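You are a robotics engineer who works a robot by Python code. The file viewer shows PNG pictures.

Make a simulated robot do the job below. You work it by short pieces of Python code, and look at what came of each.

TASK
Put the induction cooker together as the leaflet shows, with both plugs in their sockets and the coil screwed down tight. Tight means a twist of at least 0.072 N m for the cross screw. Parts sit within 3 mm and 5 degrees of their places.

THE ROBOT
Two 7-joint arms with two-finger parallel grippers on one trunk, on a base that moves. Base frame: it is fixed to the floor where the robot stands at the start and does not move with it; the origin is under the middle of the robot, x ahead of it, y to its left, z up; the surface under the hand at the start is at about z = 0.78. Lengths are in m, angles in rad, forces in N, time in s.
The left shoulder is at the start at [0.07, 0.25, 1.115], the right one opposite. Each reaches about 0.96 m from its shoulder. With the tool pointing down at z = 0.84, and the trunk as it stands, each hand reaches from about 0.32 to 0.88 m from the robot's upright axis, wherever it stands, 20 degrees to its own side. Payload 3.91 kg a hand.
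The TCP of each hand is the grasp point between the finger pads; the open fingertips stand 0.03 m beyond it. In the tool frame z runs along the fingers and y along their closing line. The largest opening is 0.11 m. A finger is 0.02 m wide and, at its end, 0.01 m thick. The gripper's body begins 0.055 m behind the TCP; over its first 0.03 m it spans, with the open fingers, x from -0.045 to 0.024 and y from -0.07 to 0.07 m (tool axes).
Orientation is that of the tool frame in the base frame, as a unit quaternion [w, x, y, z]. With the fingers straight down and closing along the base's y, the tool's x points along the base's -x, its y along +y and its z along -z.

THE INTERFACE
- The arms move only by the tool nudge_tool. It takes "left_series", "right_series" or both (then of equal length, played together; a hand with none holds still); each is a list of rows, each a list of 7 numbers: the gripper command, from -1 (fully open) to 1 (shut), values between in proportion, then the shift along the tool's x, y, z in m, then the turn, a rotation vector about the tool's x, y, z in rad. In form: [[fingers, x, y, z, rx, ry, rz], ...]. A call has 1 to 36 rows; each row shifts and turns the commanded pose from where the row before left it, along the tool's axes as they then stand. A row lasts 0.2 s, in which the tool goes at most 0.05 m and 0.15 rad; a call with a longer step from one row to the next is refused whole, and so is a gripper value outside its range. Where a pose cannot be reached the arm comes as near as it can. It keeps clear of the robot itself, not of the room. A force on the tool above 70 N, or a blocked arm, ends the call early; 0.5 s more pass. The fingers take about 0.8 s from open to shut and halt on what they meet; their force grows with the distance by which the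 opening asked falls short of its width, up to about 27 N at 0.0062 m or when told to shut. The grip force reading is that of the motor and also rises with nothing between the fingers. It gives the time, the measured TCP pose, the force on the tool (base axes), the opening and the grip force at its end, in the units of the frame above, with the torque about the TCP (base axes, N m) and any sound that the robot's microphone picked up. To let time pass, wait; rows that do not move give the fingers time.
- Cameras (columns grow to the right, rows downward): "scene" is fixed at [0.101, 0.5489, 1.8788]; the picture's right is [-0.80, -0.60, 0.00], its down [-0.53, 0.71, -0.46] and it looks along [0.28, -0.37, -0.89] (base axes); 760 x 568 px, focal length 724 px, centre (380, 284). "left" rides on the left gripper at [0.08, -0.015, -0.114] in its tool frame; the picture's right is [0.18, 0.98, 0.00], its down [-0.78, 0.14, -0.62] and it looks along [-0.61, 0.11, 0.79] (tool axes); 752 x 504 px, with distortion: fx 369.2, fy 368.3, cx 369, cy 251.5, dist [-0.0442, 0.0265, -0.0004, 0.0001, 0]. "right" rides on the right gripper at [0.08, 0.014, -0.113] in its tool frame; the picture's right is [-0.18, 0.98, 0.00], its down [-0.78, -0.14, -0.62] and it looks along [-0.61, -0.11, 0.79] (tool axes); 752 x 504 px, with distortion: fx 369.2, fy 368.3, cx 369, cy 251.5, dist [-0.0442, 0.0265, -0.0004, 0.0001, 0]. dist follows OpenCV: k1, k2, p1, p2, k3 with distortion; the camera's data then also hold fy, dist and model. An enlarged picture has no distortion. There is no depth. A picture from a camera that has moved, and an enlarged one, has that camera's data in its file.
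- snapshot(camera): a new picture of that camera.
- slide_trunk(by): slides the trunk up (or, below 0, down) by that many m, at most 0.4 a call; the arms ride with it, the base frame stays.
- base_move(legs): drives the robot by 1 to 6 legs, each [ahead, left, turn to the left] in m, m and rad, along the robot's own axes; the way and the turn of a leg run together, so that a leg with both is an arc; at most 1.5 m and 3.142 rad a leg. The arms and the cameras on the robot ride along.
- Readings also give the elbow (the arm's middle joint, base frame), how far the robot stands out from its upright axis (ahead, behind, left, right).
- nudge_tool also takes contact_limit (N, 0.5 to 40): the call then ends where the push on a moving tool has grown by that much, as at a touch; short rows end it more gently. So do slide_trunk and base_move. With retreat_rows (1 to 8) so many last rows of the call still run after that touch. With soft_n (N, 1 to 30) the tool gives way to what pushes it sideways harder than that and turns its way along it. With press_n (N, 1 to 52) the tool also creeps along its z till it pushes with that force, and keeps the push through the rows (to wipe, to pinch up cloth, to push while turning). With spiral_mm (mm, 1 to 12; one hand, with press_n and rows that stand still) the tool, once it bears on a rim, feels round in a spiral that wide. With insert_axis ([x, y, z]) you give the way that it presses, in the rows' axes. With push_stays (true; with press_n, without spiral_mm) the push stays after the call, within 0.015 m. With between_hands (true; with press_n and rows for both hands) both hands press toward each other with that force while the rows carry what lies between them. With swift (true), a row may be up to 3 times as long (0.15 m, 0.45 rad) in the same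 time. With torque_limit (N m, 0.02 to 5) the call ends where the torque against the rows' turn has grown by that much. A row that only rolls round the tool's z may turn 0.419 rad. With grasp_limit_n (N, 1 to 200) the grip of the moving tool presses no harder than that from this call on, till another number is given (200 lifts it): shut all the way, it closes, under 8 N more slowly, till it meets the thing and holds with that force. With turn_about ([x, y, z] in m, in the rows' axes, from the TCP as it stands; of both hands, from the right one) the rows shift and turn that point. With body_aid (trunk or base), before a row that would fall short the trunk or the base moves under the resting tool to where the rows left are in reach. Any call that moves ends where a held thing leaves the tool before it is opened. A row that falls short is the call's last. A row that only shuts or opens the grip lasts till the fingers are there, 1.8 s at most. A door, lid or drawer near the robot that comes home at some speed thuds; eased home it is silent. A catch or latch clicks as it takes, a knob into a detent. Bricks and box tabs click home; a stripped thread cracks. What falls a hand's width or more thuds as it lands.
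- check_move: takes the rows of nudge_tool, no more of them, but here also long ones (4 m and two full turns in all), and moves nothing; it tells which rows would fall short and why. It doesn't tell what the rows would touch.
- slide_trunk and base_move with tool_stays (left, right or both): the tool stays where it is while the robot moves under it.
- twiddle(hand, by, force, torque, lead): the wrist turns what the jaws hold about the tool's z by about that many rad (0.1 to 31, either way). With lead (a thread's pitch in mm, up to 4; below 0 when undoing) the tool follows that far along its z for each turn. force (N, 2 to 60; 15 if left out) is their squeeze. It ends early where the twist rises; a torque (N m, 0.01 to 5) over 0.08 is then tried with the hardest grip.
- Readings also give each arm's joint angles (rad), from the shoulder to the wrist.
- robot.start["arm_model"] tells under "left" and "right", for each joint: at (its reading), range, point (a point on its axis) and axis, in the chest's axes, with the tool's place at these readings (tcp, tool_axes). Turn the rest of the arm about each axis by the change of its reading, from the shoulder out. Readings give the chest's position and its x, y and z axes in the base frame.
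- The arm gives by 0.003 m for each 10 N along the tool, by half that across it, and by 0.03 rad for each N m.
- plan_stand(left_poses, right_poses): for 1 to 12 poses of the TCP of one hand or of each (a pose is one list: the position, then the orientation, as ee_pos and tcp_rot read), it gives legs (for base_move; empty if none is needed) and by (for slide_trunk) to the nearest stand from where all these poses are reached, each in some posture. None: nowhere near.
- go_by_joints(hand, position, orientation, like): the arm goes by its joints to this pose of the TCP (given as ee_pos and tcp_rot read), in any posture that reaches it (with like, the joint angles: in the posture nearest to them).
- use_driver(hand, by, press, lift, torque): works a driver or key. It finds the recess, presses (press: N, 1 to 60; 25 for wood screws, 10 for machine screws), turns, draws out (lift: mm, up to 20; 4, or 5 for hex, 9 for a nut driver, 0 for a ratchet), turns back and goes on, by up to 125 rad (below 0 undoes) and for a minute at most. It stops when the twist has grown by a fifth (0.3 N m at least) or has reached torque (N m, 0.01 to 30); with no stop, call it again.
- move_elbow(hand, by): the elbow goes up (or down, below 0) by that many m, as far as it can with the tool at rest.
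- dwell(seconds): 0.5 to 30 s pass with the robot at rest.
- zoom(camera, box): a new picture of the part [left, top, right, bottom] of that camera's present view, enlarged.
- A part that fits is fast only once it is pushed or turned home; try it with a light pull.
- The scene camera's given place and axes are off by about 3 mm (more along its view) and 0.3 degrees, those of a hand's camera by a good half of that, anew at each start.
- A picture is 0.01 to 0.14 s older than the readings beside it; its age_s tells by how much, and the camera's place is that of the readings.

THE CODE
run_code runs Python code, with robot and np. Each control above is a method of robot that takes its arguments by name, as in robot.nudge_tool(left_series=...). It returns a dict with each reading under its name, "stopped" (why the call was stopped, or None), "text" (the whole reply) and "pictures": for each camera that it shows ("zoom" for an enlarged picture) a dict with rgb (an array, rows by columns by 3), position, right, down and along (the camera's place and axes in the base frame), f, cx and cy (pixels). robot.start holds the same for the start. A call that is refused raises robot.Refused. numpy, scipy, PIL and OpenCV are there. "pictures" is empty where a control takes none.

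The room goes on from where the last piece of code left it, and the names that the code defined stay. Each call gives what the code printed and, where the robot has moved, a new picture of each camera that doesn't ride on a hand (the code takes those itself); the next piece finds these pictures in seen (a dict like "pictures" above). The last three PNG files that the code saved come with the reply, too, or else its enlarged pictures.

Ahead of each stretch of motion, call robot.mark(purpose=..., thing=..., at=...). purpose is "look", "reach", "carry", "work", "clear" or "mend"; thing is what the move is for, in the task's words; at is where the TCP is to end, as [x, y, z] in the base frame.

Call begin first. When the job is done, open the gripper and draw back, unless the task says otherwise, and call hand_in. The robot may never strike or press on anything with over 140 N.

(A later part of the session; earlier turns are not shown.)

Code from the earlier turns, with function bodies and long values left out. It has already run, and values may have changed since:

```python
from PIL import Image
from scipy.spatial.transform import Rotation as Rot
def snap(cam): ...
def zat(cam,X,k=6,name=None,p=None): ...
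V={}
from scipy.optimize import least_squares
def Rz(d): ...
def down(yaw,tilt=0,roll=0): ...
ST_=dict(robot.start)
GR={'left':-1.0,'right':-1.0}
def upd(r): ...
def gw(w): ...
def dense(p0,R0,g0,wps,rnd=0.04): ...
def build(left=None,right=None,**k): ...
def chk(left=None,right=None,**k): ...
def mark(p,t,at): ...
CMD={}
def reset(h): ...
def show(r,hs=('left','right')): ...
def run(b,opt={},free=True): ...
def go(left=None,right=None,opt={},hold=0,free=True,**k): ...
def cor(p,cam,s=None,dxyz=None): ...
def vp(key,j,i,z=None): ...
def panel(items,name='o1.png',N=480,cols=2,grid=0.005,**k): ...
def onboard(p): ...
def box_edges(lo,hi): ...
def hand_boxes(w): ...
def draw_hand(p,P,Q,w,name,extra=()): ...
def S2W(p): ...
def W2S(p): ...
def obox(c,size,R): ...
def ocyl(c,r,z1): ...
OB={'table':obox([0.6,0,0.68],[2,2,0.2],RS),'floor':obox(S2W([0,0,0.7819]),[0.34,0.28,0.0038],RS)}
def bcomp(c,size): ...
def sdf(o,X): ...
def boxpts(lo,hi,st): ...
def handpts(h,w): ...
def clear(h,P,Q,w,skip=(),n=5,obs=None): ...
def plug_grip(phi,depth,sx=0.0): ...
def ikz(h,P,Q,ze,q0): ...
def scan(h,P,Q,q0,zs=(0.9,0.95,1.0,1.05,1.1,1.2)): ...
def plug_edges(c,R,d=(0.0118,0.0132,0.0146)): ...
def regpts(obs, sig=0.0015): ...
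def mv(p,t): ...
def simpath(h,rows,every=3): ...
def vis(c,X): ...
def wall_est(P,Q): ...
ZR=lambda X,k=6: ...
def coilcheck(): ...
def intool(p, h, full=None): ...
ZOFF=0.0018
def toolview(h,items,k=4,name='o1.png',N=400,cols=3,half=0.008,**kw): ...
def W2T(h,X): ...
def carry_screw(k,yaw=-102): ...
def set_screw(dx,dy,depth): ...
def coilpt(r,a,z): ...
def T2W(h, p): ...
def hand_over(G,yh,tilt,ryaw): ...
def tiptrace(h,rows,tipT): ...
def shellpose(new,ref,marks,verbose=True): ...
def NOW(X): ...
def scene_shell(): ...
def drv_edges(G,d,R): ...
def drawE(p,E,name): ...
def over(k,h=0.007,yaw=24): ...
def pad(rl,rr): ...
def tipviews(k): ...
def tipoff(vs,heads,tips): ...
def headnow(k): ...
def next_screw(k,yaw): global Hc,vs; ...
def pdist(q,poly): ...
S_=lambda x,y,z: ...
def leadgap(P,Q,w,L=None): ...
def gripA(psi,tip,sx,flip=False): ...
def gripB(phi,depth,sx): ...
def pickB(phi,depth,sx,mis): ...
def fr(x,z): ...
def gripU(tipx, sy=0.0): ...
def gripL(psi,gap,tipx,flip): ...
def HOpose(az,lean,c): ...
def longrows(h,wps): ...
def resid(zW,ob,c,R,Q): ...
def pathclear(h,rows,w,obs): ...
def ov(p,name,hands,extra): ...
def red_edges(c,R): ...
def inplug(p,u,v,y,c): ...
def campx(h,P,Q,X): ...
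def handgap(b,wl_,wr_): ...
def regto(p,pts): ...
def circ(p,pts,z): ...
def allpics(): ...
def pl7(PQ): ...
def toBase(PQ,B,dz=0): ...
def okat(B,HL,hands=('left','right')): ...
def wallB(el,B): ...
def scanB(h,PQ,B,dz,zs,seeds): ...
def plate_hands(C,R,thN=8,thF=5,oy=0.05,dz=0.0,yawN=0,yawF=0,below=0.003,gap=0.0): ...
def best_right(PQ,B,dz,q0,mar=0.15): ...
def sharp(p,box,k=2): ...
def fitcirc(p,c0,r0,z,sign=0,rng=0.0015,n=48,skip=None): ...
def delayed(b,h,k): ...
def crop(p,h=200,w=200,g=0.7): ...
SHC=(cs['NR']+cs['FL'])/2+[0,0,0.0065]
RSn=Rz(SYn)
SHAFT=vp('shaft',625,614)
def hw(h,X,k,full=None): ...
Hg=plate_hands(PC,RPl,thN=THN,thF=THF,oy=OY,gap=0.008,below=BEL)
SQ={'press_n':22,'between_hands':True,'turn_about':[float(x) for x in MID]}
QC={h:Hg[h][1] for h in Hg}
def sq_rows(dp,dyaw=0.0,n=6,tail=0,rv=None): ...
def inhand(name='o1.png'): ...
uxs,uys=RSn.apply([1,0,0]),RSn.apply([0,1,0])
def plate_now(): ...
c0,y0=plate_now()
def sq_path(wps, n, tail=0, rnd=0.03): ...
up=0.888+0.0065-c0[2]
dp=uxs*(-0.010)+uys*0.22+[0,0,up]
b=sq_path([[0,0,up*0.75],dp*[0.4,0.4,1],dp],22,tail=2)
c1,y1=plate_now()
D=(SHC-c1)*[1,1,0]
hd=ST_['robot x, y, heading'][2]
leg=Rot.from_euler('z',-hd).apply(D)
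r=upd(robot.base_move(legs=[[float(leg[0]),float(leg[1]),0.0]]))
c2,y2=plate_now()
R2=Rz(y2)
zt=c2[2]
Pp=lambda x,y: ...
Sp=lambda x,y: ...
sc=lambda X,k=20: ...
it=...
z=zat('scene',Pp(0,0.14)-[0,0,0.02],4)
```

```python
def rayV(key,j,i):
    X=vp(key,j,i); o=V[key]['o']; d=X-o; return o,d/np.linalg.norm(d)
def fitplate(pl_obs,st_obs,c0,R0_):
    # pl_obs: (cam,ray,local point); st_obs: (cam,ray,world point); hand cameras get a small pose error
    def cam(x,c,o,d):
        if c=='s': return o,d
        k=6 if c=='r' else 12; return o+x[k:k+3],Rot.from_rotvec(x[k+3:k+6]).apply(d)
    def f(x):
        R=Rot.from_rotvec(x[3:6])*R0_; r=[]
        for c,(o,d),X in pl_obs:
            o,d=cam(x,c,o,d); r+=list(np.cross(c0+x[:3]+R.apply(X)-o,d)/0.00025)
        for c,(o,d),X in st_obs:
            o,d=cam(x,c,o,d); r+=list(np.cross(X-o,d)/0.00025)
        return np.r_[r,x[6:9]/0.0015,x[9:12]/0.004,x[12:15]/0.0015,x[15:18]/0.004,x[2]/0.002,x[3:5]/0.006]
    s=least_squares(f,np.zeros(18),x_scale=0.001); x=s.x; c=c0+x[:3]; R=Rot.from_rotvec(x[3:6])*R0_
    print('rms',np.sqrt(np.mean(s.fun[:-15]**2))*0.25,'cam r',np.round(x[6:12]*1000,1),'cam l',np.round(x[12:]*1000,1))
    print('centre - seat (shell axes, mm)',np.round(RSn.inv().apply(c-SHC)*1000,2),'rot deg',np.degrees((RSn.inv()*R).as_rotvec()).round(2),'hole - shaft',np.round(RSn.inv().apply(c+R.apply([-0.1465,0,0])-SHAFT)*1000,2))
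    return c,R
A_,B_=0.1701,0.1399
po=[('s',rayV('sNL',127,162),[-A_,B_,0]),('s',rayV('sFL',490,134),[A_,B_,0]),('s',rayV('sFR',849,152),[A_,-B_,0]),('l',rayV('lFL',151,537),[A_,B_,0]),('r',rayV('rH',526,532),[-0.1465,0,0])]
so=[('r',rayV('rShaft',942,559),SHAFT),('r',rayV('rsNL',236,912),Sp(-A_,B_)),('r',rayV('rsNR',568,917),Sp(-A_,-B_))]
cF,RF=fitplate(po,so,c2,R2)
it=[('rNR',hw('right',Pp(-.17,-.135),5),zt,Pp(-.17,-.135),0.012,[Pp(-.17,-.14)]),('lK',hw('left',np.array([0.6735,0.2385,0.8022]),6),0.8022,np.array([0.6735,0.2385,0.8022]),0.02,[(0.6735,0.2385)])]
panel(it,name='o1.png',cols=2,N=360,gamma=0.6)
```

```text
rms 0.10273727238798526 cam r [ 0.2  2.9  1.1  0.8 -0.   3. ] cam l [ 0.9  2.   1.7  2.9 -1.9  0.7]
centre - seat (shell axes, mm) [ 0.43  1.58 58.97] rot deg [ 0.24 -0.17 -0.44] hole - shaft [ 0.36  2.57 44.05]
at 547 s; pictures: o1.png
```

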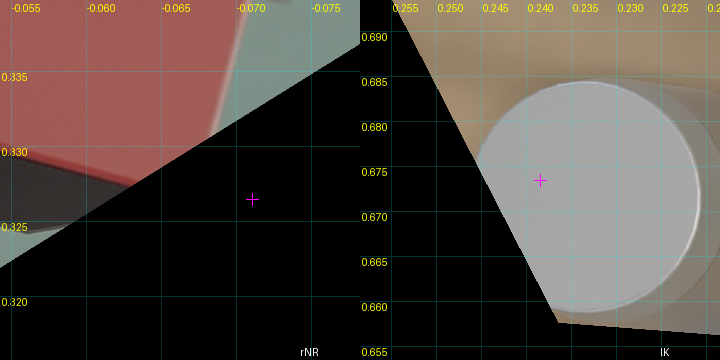

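```python
QC={h:Rot.from_euler('z',ST_['robot x, y, heading'][2]+1.255)*Hg[h][1] for h in Hg}
rv=RSn.apply(np.radians([-0.2,0.1,0.44])); dp=(SHC-cF)*[1,1,0]+[0,0,0.8605-cF[2]]; print(dp)
mark('carry','top plate',CMD['right'][0]+dp)
r=run(sq_rows(dp,n=9,tail=2,rv=rv),SQ); QC={h:Rot.from_rotvec(rv)*QC[h] for h in QC}
c2=cF+dp; R2=RSn; zt=c2[2]; print(plate_now())
def look_plate():
    Pp=lambda x,y: c2+R2.apply([x,y,0]); zt=c2[2]
    it=[('sNL',sc(Pp(-.17,.14)),zt,Pp(-.17,.14),0.012,[Pp(-.17,.14)]),('sFL',sc(Pp(.17,.14)),zt,Pp(.17,.14),0.012,[Pp(.17,.14)]),('sFR',sc(Pp(.17,-.14)),zt,Pp(.17,-.14),0.012,[Pp(.17,-.14)]),
    ('lFL',hw('left',Pp(.17,.14),7),zt,Pp(.17,.14),0.012,[Pp(.17,.14)]),('rH',hw('right',Pp(-.1465,0),7),zt,Pp(-.1465,0),0.012,[Pp(-.1465,0)]),('rShaft',hw('right',SHAFT-[0,0,0.028],7),SHAFT[2]-0.028,SHAFT,0.012,[SHAFT]),
    ('rsNL',hw('right',Sp(-.17,.14),7),0.8295,Sp(-.17,.14),0.012,[Sp(-.17,.14)]),('rsNR',hw('right',Sp(-.17,-.14),7),0.8295,Sp(-.17,-.14),0.012,[Sp(-.17,-.14)]),('ssNL',sc(Sp(-.17,.14)),0.8295,Sp(-.17,.14),0.012,[Sp(-.17,.14)])]
    panel(it,name='o1.png',cols=3,N=360,gamma=0.5)
look_plate(); im=inhand('o2.png')
```

```text
[-0.0008 -0.0014 -0.0345]
t 549.6 stopped: None
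left read [0.7135 0.0297 0.8825] cmd [0.7145 0.0311 0.8821] yaw -14.02/-14.05 z [-0.0484  0.016  -0.9987] F [21.0, -4.2, -4.0] T [0.04, -0.63, -0.1] w 0.1084 g 0.1 elb [0.7569, 0.398, 1.0695]
right read [0.3616 0.1185 0.8833] cmd [0.3628 0.119  0.8825] yaw -14.14/-14.20 z [ 0.0412 -0.0091 -0.9991] F [-20.4, 4.8, -4.7] T [0.41, 0.49, -0.05] w 0.1098 g 0.1 elb [0.0586, -0.0394, 1.2311]
left joints allow a turn about the tool's z of: [4.363, -1.396]|right joints allow a turn about the tool's z of: [3.84, -0.698]|left_mean force: [20.86, -5.09, -4.25]|right_mean force: [-21.1, 5.09, -4.23]
(array([0.5253, 0.0217, 0.8607]), np.float64(-14.032736412650037))
at 550 s; pictures: scene, o1.png, o2.png
```

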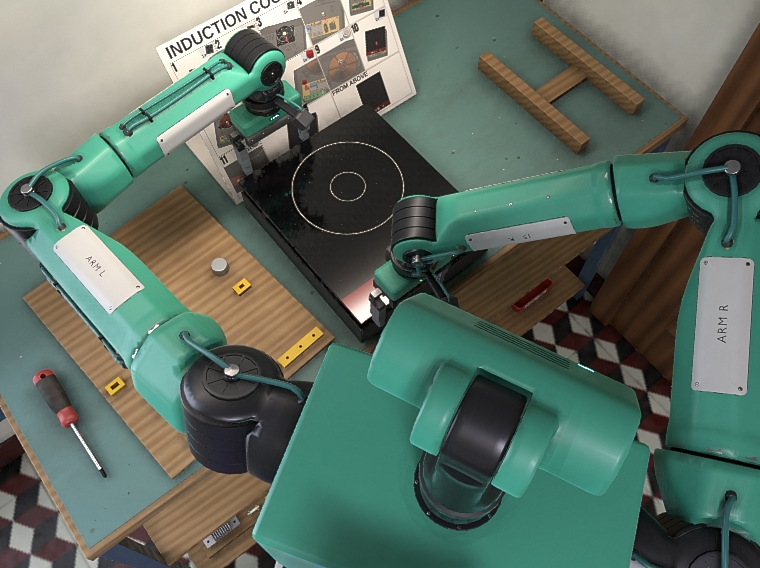

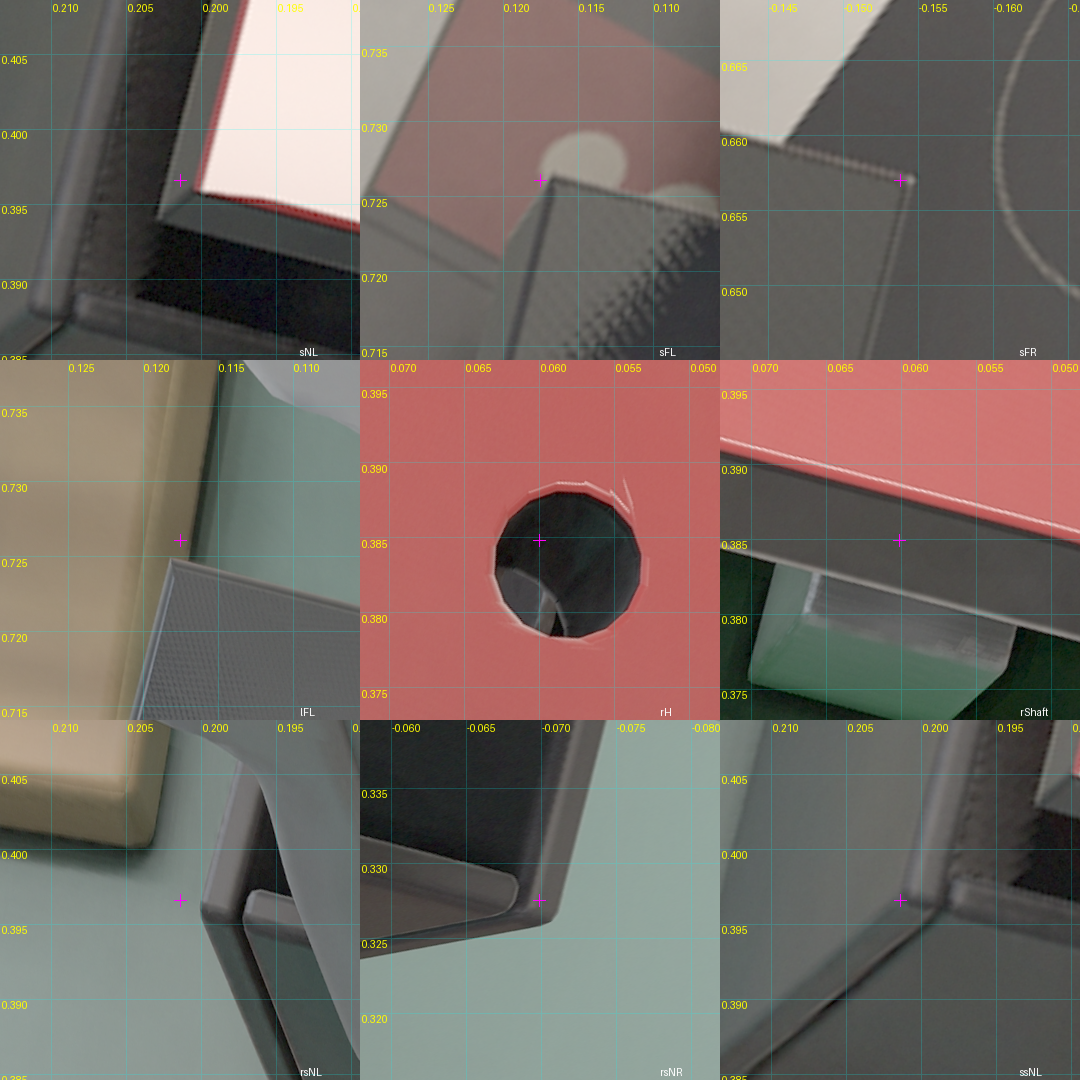

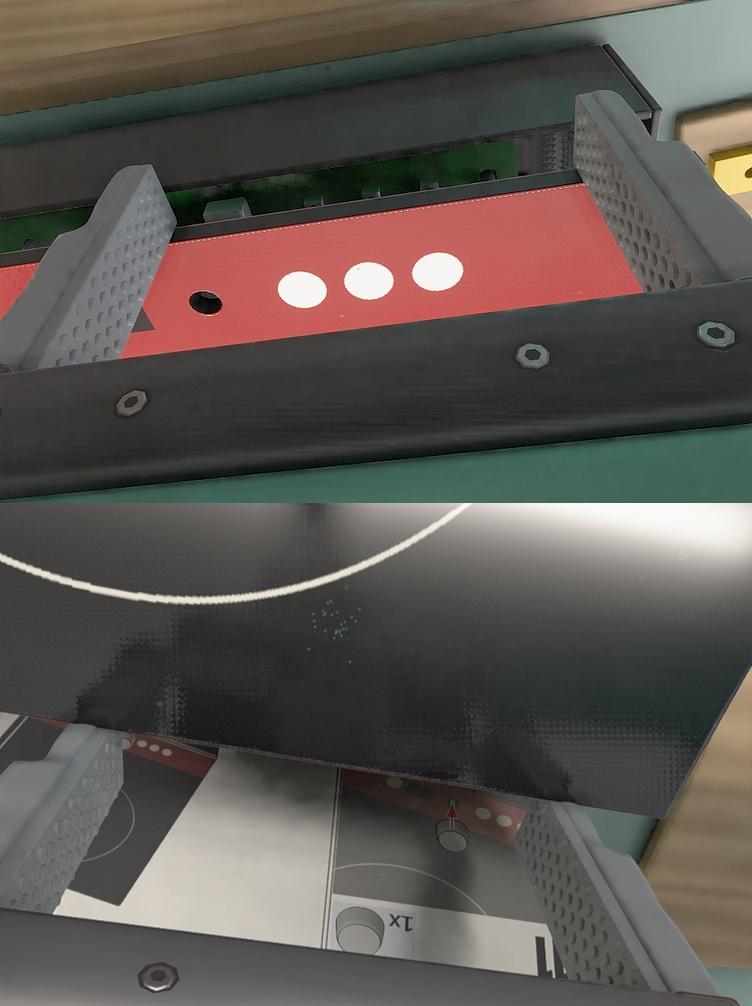

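```python
po=[('s',rayV('sNL',195,191),[-A_,B_,0]),('s',rayV('sFL',552,176),[A_,B_,0]),('s',rayV('sFR',915,180),[A_,-B_,0]),('l',rayV('lFL',171,559),[A_,B_,0]),('r',rayV('rH',568,565),[-0.1465,0,0])]
so=[('r',rayV('rsNL',199,917),Sp(-A_,B_)),('r',rayV('rsNR',555,925),Sp(-A_,-B_))]
cF,RF=fitplate(po,so,c2,R2)
print(clear('left',CMD['left'][0]-[0,0,0.0245+ZOFF]+uxs*0.004,CMD['left'][1],0.11,obs={'leaflet':OB['leaflet']},n=3))
```

```text
rms 0.06379760224775859 cam r [ 0.8  0.6  0.1  1.2 -1.1  2.7] cam l [ 0.9 -0.3  0.4 -0.1 -1.1 -0.7]
centre - seat (shell axes, mm) [-0.58 -0.59 25.34] rot deg [ 0.09 -0.1   0.05] hole - shaft [-0.64 -0.88 10.57]
[(14.1, 'fing', 'leaflet'), (20.0, 'body', 'leaflet'), (134.6, 'cam', 'leaflet')]
at 550 s; pictures: none, as the robot has not moved
```

```python
dp=RSn.apply([0.0005,0.00065,0])+[0,0,-0.017]
mark('carry','top plate',CMD['right'][0]+dp)
b=sq_path([dp*[1,1,0.2],dp],9,tail=3,rnd=0.002)
r=run(b,SQ); c2=SHC+[0,0,0.0083]; print(plate_now())
look_plate(); im=inhand('o2.png')
```

```text
t 552.4 stopped: None
left read [0.7155 0.0298 0.8651] cmd [0.7158 0.0309 0.8647] yaw -14.13/-14.07 z [-0.0484  0.0161 -0.9987] F [20.7, -4.8, -4.5] T [0.09, -0.63, -0.01] w 0.1084 g 0.0 elb [0.7587, 0.3994, 1.0623]
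right read [0.3634 0.1193 0.8664] cmd [0.364  0.1198 0.8655] yaw -14.14/-14.16 z [ 0.0452 -0.0096 -0.9989] F [-20.2, 4.7, -4.3] T [0.37, 0.52, -0.06] w 0.1098 g 0.0 elb [0.064, -0.0405, 1.2224]
left joints allow a turn about the tool's z of: [4.363, -1.396]|right joints allow a turn about the tool's z of: [4.189, -0.698]|left_mean force: [21.61, -5.16, -4.09]|right_mean force: [-21.72, 5.38, -4.34]
(array([0.5264, 0.022 , 0.8435]), np.float64(-14.179976937375391))
at 552 s; pictures: scene, o1.png, o2.png
```

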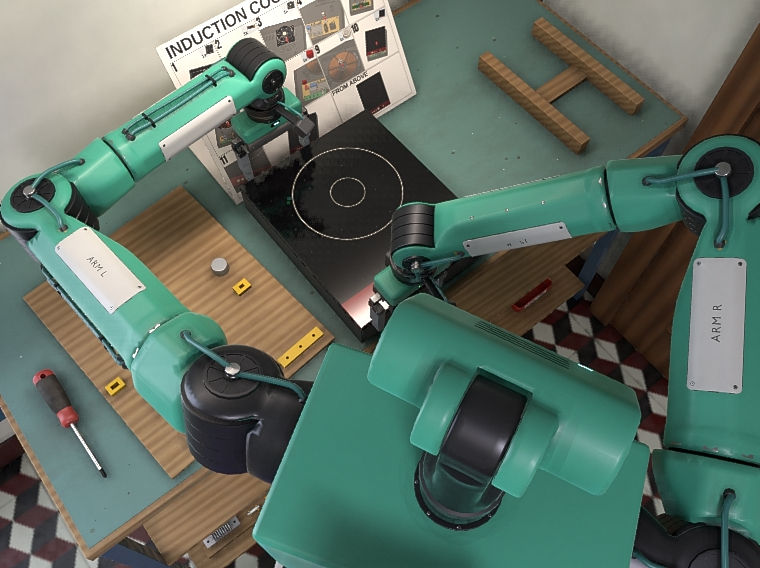

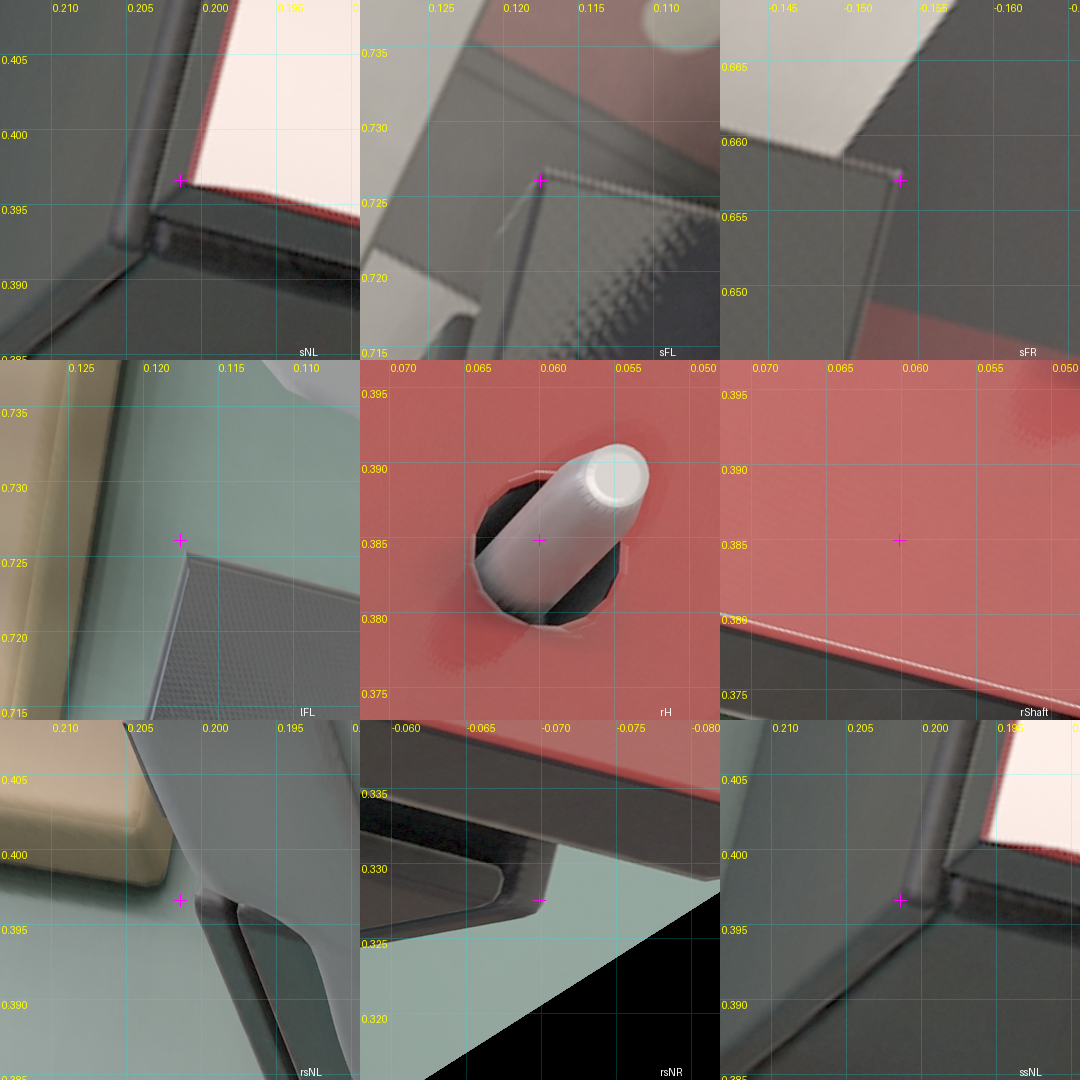

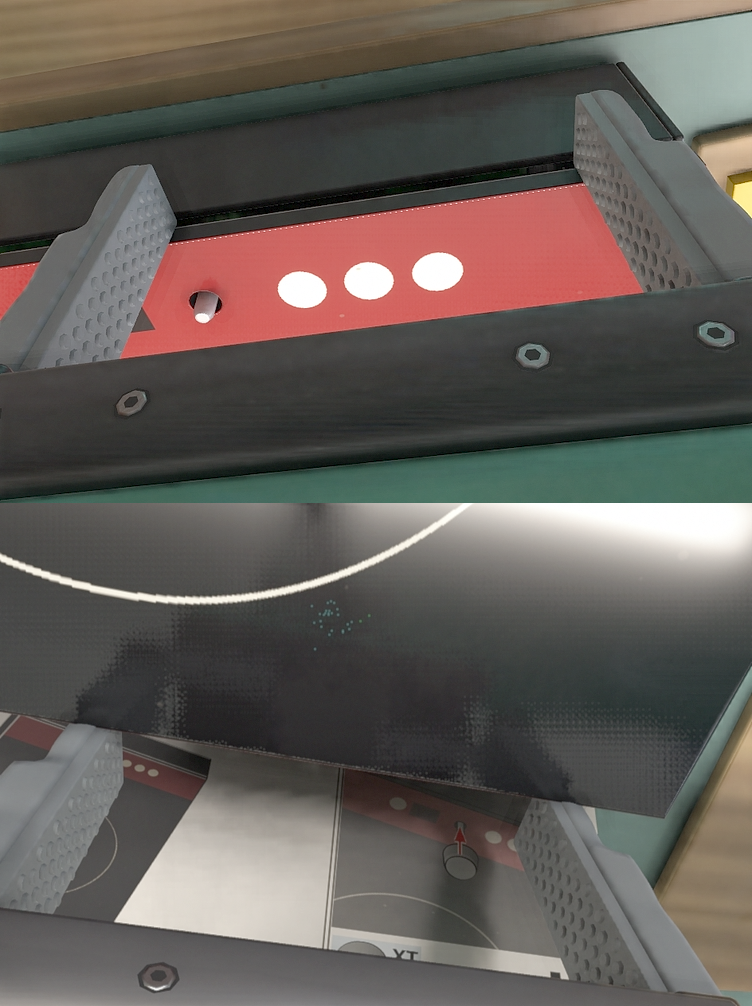

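```python
dp=np.array([0,0.0002,-0.0075]); mark('carry','top plate',CMD['right'][0]+dp)
r=run(sq_rows(dp,n=7,tail=3),SQ); print(plate_now()); im=inhand('o1.png')
z=zat('scene',Sp(-0.15,0.14),10); Image.fromarray((255*(z['rgb']/255.)**0.5).astype('uint8')).save('o2.png')
z=zat('scene',Sp(0.15,0.14),10); Image.fromarray((255*(z['rgb']/255.)**0.5).astype('uint8')).save('o3.png')
```

```text
t 554.6 stopped: None
left read [0.7156 0.0311 0.8577] cmd [0.7159 0.0315 0.857 ] yaw -14.02/-13.99 z [-0.0506  0.0143 -0.9986] F [20.3, -5.2, -2.3] T [-0.02, -0.56, -0.06] w 0.1084 g 0.1 elb [0.7593, 0.3985, 1.0605]
right read [0.3636 0.1189 0.8621] cmd [0.3636 0.1194 0.8617] yaw -14.14/-14.13 z [ 0.0509 -0.0123 -0.9986] F [-21.2, 6.0, 6.8] T [0.19, 0.46, -0.05] w 0.1098 g 0.0 elb [0.0642, -0.041, 1.2198]
left joints allow a turn about the tool's z of: [4.363, -1.396]|right joints allow a turn about the tool's z of: [4.363, -0.698]|left_mean force: [20.25, -5.74, -3.11]|right_mean force: [-22.43, 7.24, 6.22]
(array([0.5265, 0.0221, 0.8377]), np.float64(-14.00098591978535))
at 555 s; pictures: scene, o1.png, o2.png, o3.png
```

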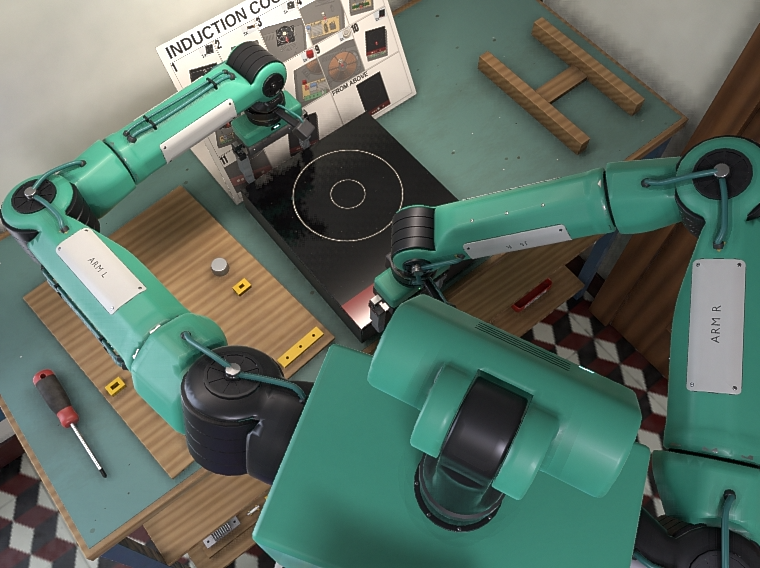

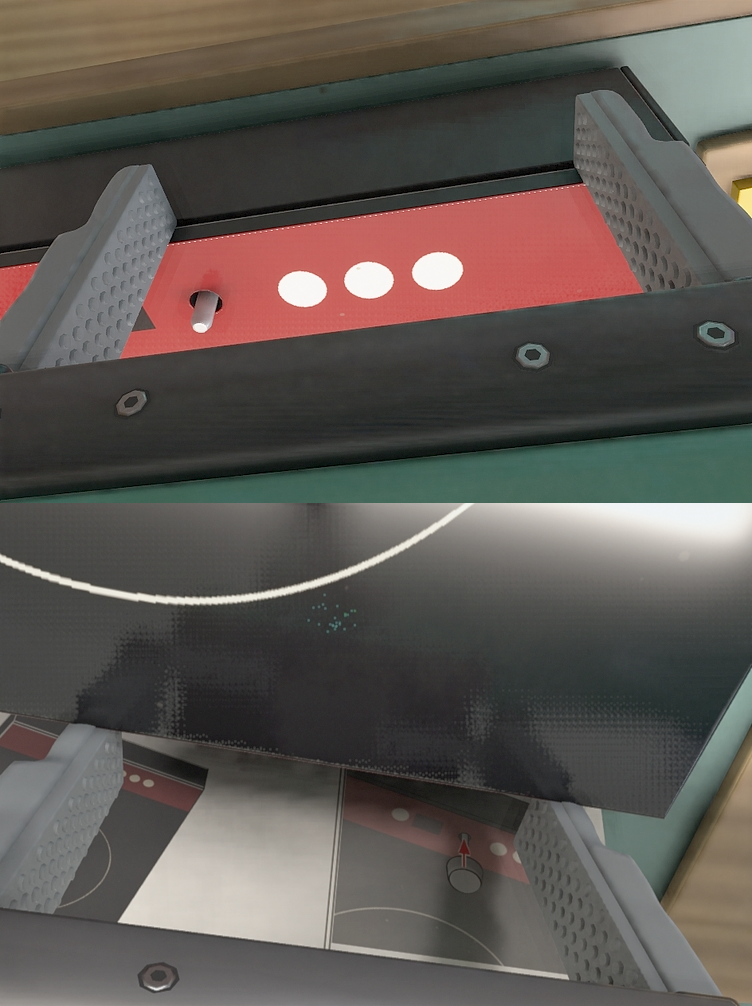

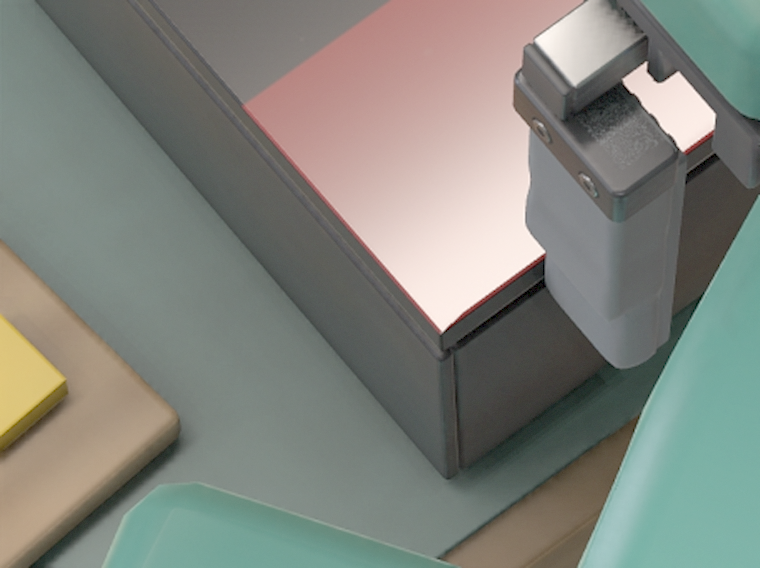

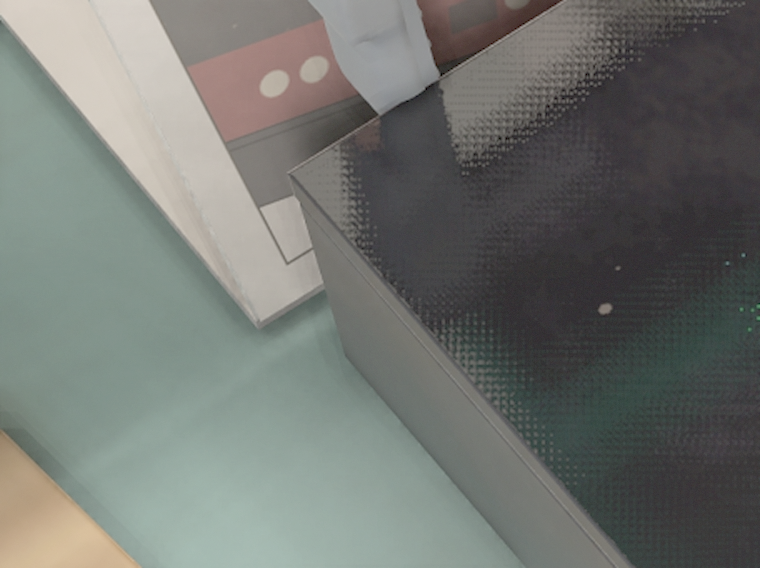

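```python
def rows1(h,d,n): return [[-1.0]+[float(x) for x in QC[h].inv().apply(np.array(d)/n)]+[0,0,0]]*n
mark('clear','top plate',CMD['right'][0]-uxs*0.005)
b={'left_series':rows1('left',uxs*0.0085+[0,0,-0.001],7)+rows1('left',[0,0,0],2),'right_series':rows1('right',-uxs*0.0085+[0,0,0.001],7)+rows1('right',[0,0,0],2)}
r=upd(robot.nudge_tool(**b)); reset('left'); reset('right'); show(r,['left','right']); im=inhand('o1.png')
z=zat('scene',Sp(-0.15,0.14),10); Image.fromarray((255*(z['rgb']/255.)**0.5).astype('uint8')).save('o2.png')
z=zat('scene',Sp(0.15,0.14),10); Image.fromarray((255*(z['rgb']/255.)**0.5).astype('uint8')).save('o3.png')
```

```text
t 557.4 stopped: None
left read [0.7177 0.028  0.8565] cmd [0.7182 0.0296 0.8575] yaw -14.38/-14.37 z [-0.0744  0.0174 -0.9971] F [0.3, -0.1, 0.5] T [-0.05, 0.01, -0.01] w 0.1087 g 0.1 elb [0.7565, 0.3976, 1.0625]
right read [0.3611 0.1202 0.8622] cmd [0.3617 0.1195 0.8621] yaw -14.13/-14.15 z [ 0.0758 -0.0215 -0.9969] F [-0.1, 0.3, 0.4] T [-0.01, -0.01, -0.01] w 0.1098 g 0.1 elb [0.0609, -0.0401, 1.2232]
left joints allow a turn about the tool's z of: [4.363, -1.571]|right joints allow a turn about the tool's z of: [4.538, -0.698]|left_mean force: [-0.06, 0.12, -0.12]|right_mean force: [-0.03, 0.03, 0.0]
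at 557 s; pictures: scene, o1.png, o2.png, o3.png
```

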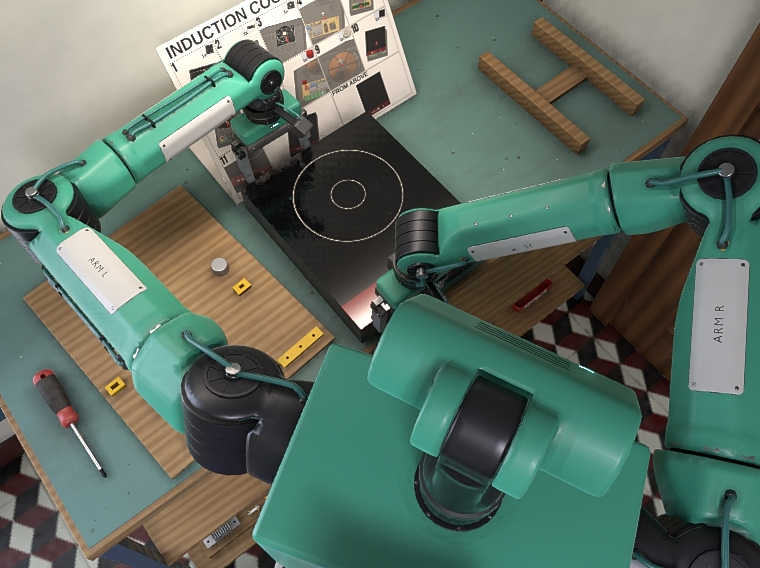

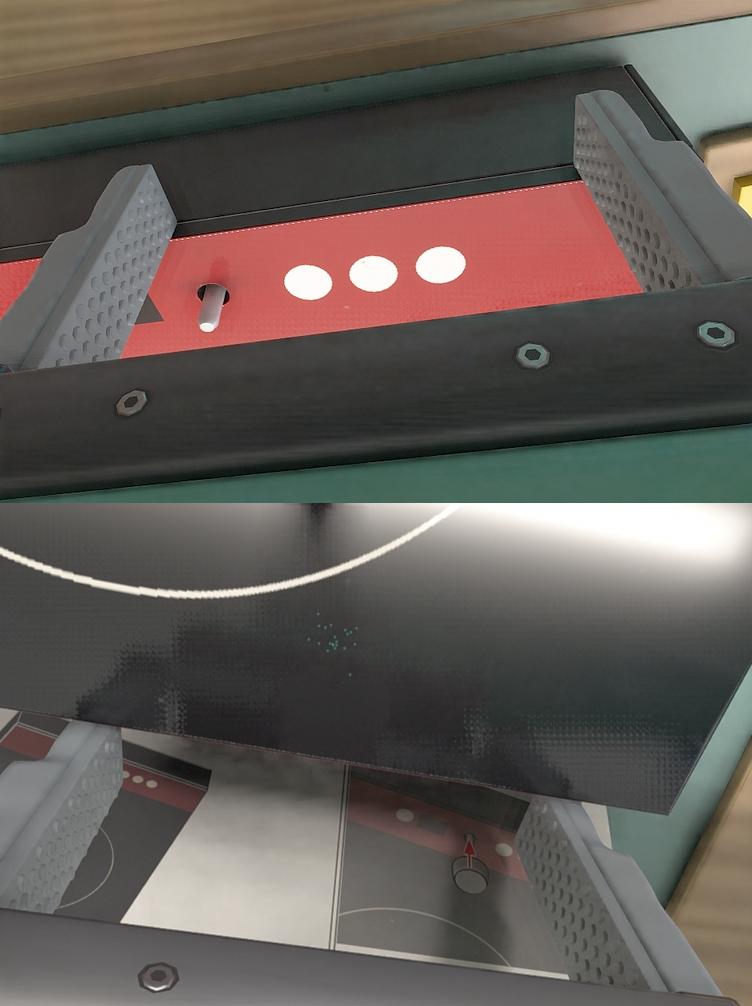

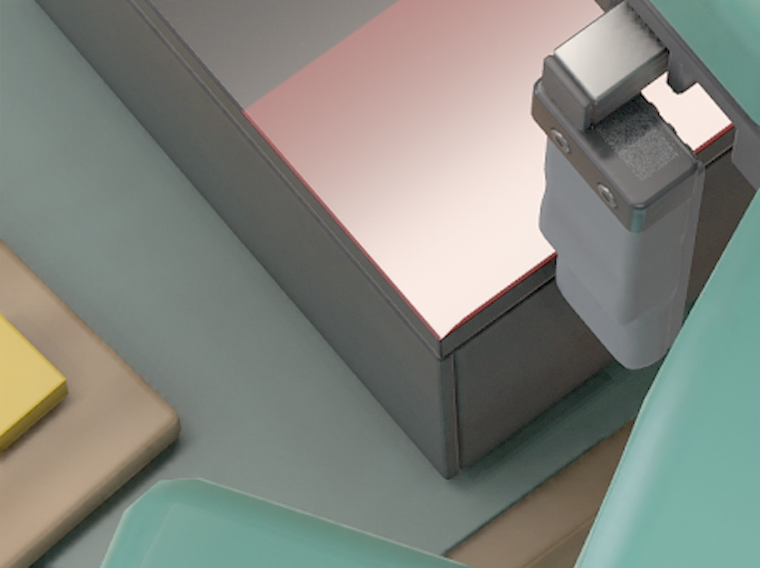

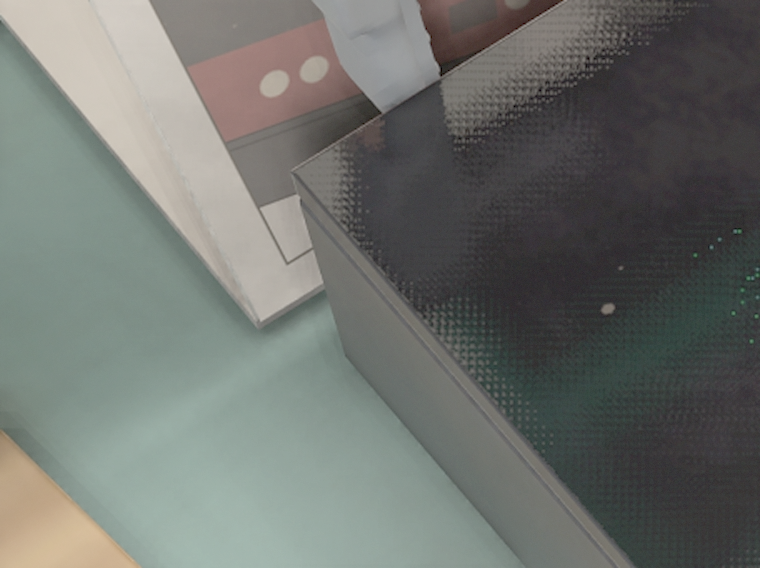

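```python
c2=SHC.copy(); look_plate()
z=zat('right',Sp(-0.17,0.055),6); a=(255*(z['rgb']/255.)**0.45).astype('uint8'); z=zat('right',Sp(-0.17,-0.125),6); b=(255*(z['rgb']/255.)**0.45).astype('uint8')
Image.fromarray(np.vstack([a,b])).save('o2.png')
```

```text
at 557 s; pictures: o1.png, o2.png
```

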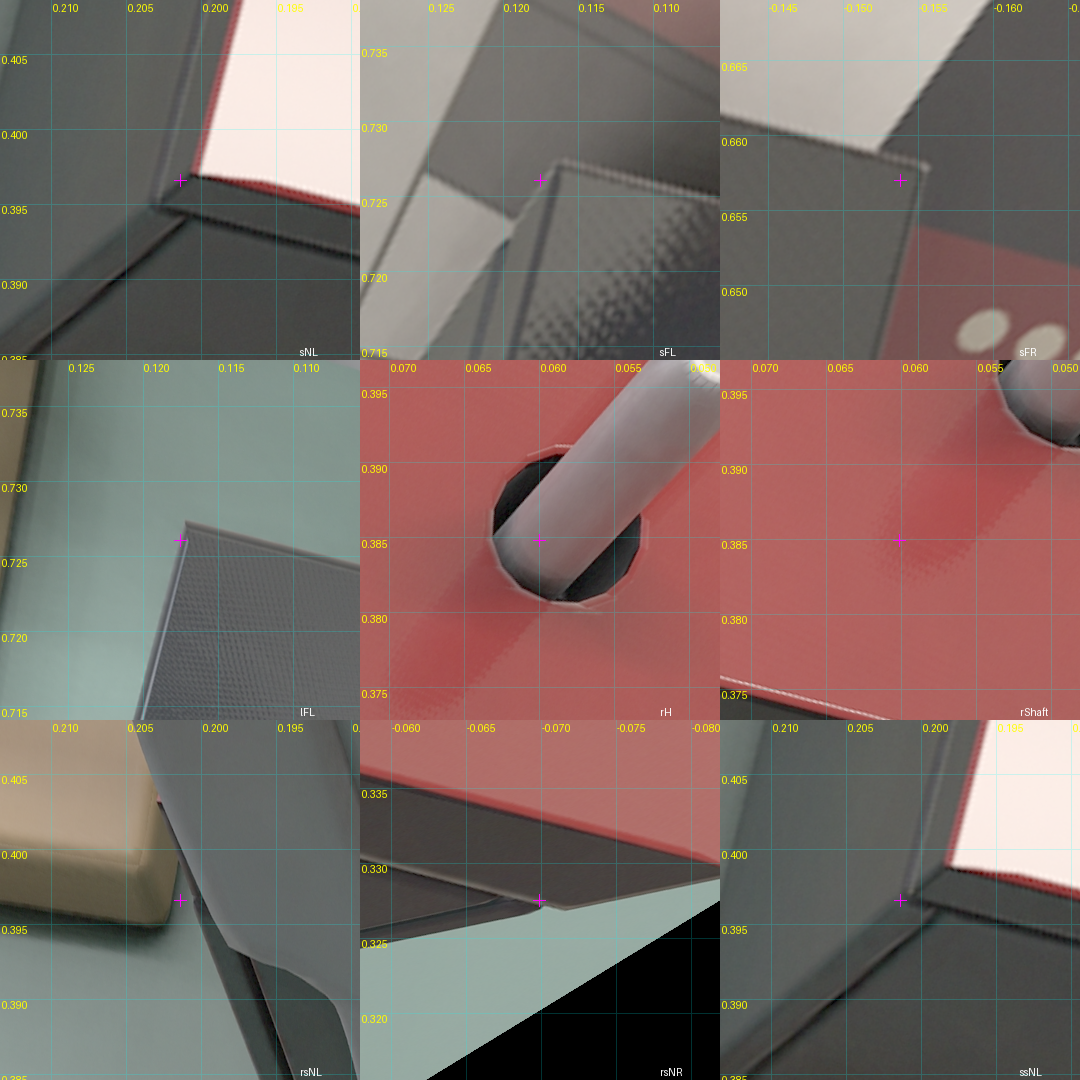

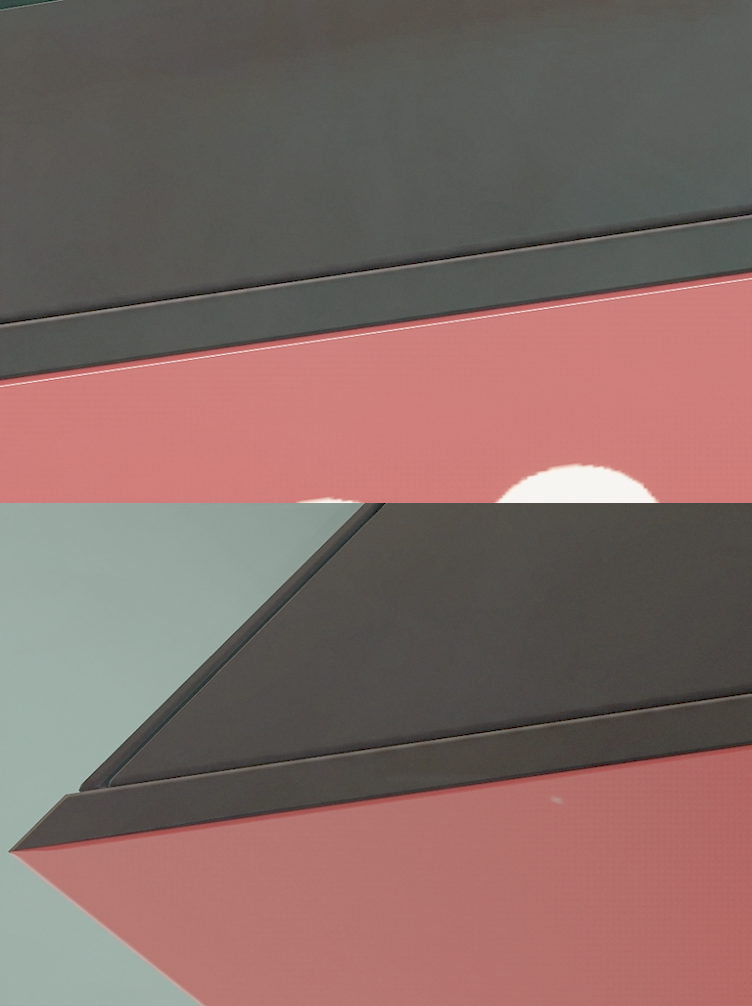

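```python
Pl,Ql=CMD['left']; Pr,Qr=CMD['right']
QK=down(-15); PM=SHC+[0,0,0.03+ZOFF]
wl=[(Pl+[0,0,0.035],Ql,-1),(PM+[0.02,-0.003,0.035],QK,gw(0.044)),(PM+[0,0,0.012],QK,gw(0.044))]
PRo=np.array([0.335,-0.115,0.93]); QRo=down(15,0,-8)
wr=[(Pr+[0,0,0.05]-uxs*0.005,Qr,-1),(PRo,QRo,gw(0.01))]
b=build(left=wl,right=wr,v=0.022,rnd=0.015,w=0.1); handgap(b,0.08,0.08); simpath('left',b['left_series']); simpath('right',b['right_series'])
OB5={'leaflet':OB['leaflet'],'table':OB['table'],'cooker':('b',SHC-[0,0,0.028],np.array([0.17,0.14,0.028]),RSn),'shaft':('c',SHAFT[:2],0.003,0.851)}
pathclear('left',b['left_series'],0.11,OB5); pathclear('right',b['right_series'],0.11,OB5); print(campx('right',PRo,QRo,SHAFT))
c=chk(left=wl,right=wr,v=0.022,rnd=0.015,w=0.1)
```

```text
hand gap [223, 225, 217, 195, 173, 153, 134, 116, 100, 86, 74, 64, 65, 72, 76]
elbow z min/end 1.045 1.045 wall min/end 0.956 0.956 ikerr 0.00 [ 1.25  0.96 -1.3   1.96  1.41 -1.65  1.97]
elbow z min/end 1.091 1.112 wall min/end 0.350 0.350 ikerr 10.85 [ 1.56  0.19 -1.54  1.61 -1.57  1.59 -2.98]
left [(1.7, 'fing', 'cooker'), (11.5, 'fing', 'cooker'), (24.6, 'fing', 'cooker'), (25.6, 'fing', 'cooker'), (26.7, 'fing', 'cooker'), (27.8, 'fing', 'cooker'), (29.0, 'fing', 'cooker'), (30.1, 'fing', 'cooker'), (31.2, 'fing', 'cooker'), (32.3, 'fing', 'cooker'), (33.5, 'fing', 'cooker'), (33.5, 'fing', 'cooker'), (25.1, 'fing', 'cooker'), (16.4, 'fing', 'cooker'), (12.0, 'fing', 'cooker')]
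right [(4.2, 'fing', 'cooker'), (20.9, 'fing', 'cooker'), (37.5, 'fing', 'shaft'), (44.5, 'fing', 'shaft'), (46.5, 'fing', 'cooker'), (47.1, 'fing', 'cooker'), (47.7, 'fing', 'cooker'), (48.0, 'fing', 'shaft'), (49.4, 'fing', 'cooker'), (51.6, 'fing', 'cooker'), (57.2, 'fing', 'cooker'), (65.4, 'fing', 'cooker'), (67.8, 'fing', 'cooker'), (69.4, 'fing', 'cooker'), (70.2, 'fing', 'cooker')]
(array([594., 230.]), array([ 0.258, -0.138,  1.044]))
rows 15
right hand would fall short: row 10, 11, 12, 13, 14, 15 (row 10: joint 7 at its end (1 is at the shoulder); short by 0.007 m and 0.017 rad; another posture of the arm reaches the last pose; with body_aid the robot looks for a place from which the rows are in reach)
at 557 s; pictures: scene
```

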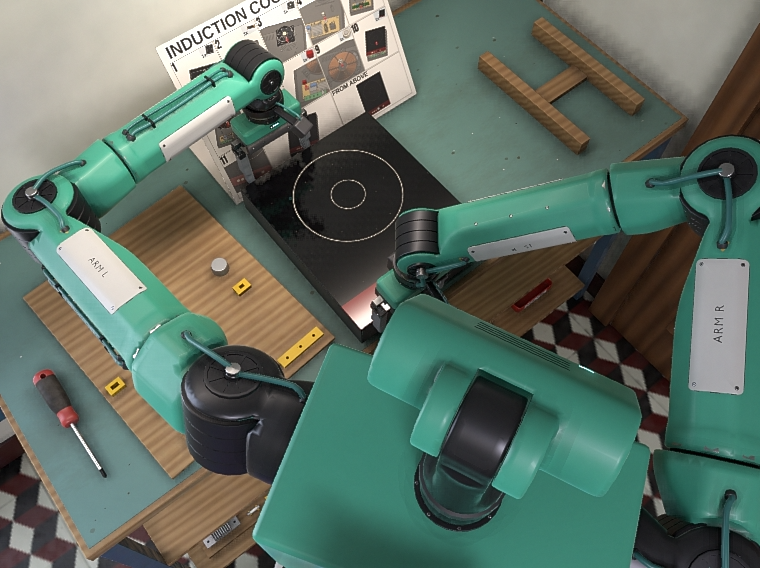

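```python
QK=down(-45)
wl=[(Pl+[0,0,0.035],Ql,-1),(PM+[0.02,-0.003,0.035],QK,gw(0.044)),(PM+[0,0,0.012],QK,gw(0.044))]
PRo=SHAFT*[1,1,0]-uxs*0.075-uys*0.16+[0,0,0.92]; QRo=down(-17,0,-8)
wr=[(Pr+[0,0,0.045]-uxs*0.015,Qr,-1),(PRo,QRo,gw(0.03))]
b=build(left=wl,right=wr,v=0.022,rnd=0.015,w=0.1); handgap(b,0.08,0.08); simpath('left',b['left_series']); simpath('right',b['right_series'])
pathclear('left',b['left_series'],0.11,OB5); pathclear('right',b['right_series'],0.11,OB5); print(campx('right',PRo,QRo,SHAFT))
c=chk(left=wl,right=wr,v=0.022,rnd=0.015,w=0.1)
if 'every row' in c['text']:
    mark('reach','top plate',PM)
    r=go(left=wl,right=wr,v=0.022,rnd=0.015,w=0.1)
    Image.fromarray(snap('right')['rgb']).save('o1.png')
```

```text
hand gap [225, 230, 224, 205, 187, 168, 150, 133, 122, 117, 120, 126, 126, 127]
elbow z min/end 1.046 1.046 wall min/end 0.956 0.956 ikerr 0.00 [ 1.26  0.96 -1.31  1.96  1.41 -1.64  1.45]
elbow z min/end 1.207 1.207 wall min/end 0.344 0.344 ikerr 0.00 [ 1.83  0.3  -1.92  1.65 -1.2   1.25 -2.87]
left [(1.7, 'fing', 'cooker'), (13.2, 'fing', 'cooker'), (25.2, 'fing', 'cooker'), (25.7, 'fing', 'cooker'), (26.8, 'fing', 'cooker'), (28.0, 'fing', 'cooker'), (29.2, 'fing', 'cooker'), (30.4, 'fing', 'cooker'), (31.7, 'fing', 'cooker'), (33.0, 'fing', 'cooker'), (33.9, 'fing', 'cooker'), (26.1, 'fing', 'cooker'), (16.7, 'fing', 'cooker'), (12.0, 'fing', 'cooker')]
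right [(5.0, 'fing', 'cooker'), (21.1, 'fing', 'cooker'), (40.8, 'fing', 'cooker'), (45.1, 'fing', 'cooker'), (46.5, 'fing', 'cooker'), (48.2, 'fing', 'cooker'), (49.9, 'fing', 'cooker'), (51.7, 'fing', 'cooker'), (53.6, 'fing', 'cooker'), (57.0, 'fing', 'cooker'), (65.5, 'fing', 'cooker'), (68.7, 'fing', 'cooker'), (70.6, 'fing', 'cooker'), (71.5, 'fing', 'cooker')]
(array([623., 202.]), array([ 0.196, -0.055,  1.034]))
rows 14
every row is in reach
t 561.2 stopped: None
left read [0.5261 0.0229 0.8794] cmd [0.5268 0.0241 0.8792] yaw -44.77/-44.87 z [-0.0067 -0.0059 -1.    ] F [0.2, 0.5, -0.7] T [0.0, -0.01, -0.02] w 0.0441 g 0.1 elb [0.7366, 0.331, 1.0428]
right read [ 0.2717 -0.0754  0.9182] cmd [ 0.2723 -0.0757  0.9186] yaw -17.31/-17.17 z [ 0.0441  0.1306 -0.9905] F [0.3, -1.1, 0.0] T [0.0, -0.03, 0.0] w 0.0301 g 0.1 elb [-0.0945, -0.0852, 1.2137]
left joints allow a turn about the tool's z of: [4.363, -1.571]|right joints allow a turn about the tool's z of: [6.283, -0.175]
at 561 s; pictures: scene, o1.png
```

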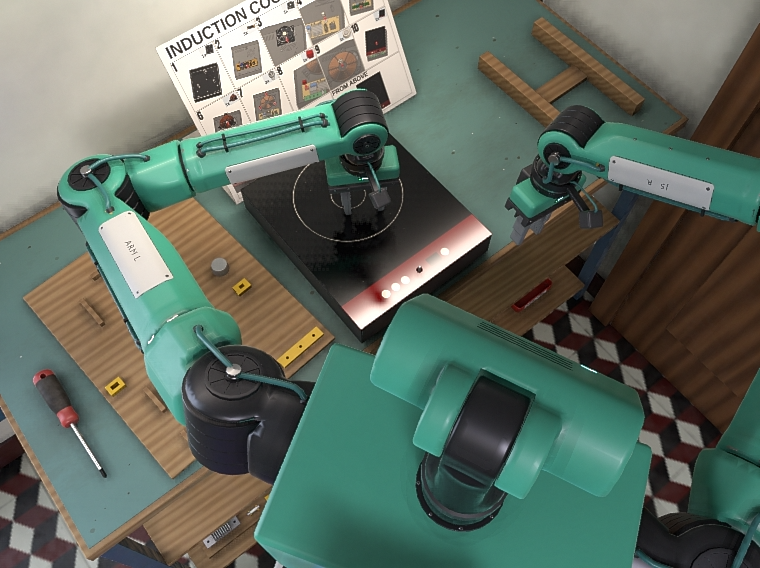

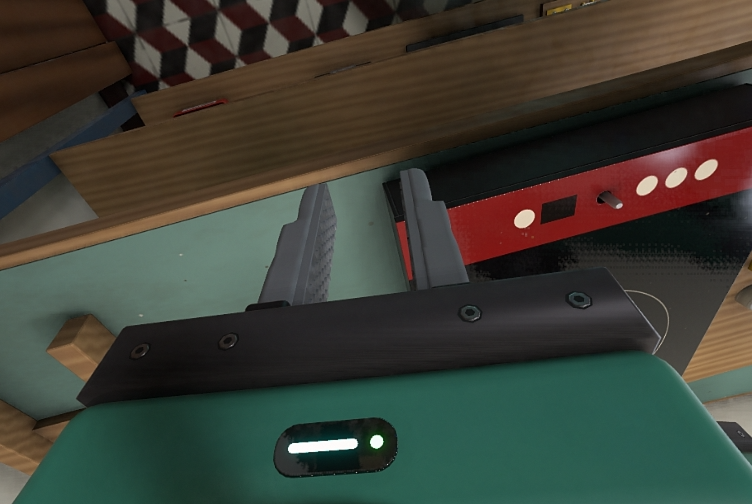

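```python
zb0=zat('right',Sp(-0.17,-0.13),9); zs0=zat('scene',Sp(-0.17,0.14),22)
Pl,Ql=CMD['left']; mark('work','top plate',PM)
r=go(left=[(Pl-[0,0,0.015],Ql)],v=0.004,opt={'contact_limit':4}); z0=CMD['left'][0][2]
r=run({'left_series':[[GR['left'],0,0,0,0,0,0]]*8},{'press_n':30}); print('sank',z0-CMD['left'][0][2])
zb1=zat('right',Sp(-0.17,-0.13),9); zs1_=zat('scene',Sp(-0.17,0.14),22)
Image.fromarray(np.vstack([np.hstack([crop(zb0,200,300,0.45),crop(zb1,200,300,0.45)]),np.hstack([crop(zs0,200,300,0.45),crop(zs1_,200,300,0.45)])])).save('o1.png')
```

```text
t 563.0 stopped: stopped in row 6 (left hand): the force on the tool changed by as much as was asked; the commanded pose now lies on the row's line, as far along as the tool got
left read [0.5264 0.024  0.8697] cmd [0.5269 0.0251 0.8688] yaw -44.77/-44.69 z [-0.0041 -0.0048 -1.    ] F [0.5, 0.2, 0.5] T [0.07, 0.01, 0.01] w 0.0443 g 0.9 elb [0.7409, 0.3296, 1.0457]
left joints allow a turn about the tool's z of: [4.363, -1.571]|heard: snap|stopped in row 6 (left hand): the force on the tool changed by as much as was asked; the commanded pose now lies on the row's line, as far along as the tool got
t 564.7 stopped: None
left read [0.5262 0.0238 0.8695] cmd [0.5264 0.0251 0.8688] yaw -44.82/-44.76 z [ 0.0011 -0.0026 -1.    ] F [0.9, 3.1, 28.9] T [0.45, -0.11, -0.01] w 0.0447 g 1.3 elb [0.7366, 0.3239, 1.0404]
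left joints allow a turn about the tool's z of: [4.363, -1.571]|left_mean force: [1.1, 1.63, 25.03]|right_mean force: [-0.03, -0.01, 0.11]
sank 4.457027863469243e-05
at 565 s; pictures: scene, o1.png
```

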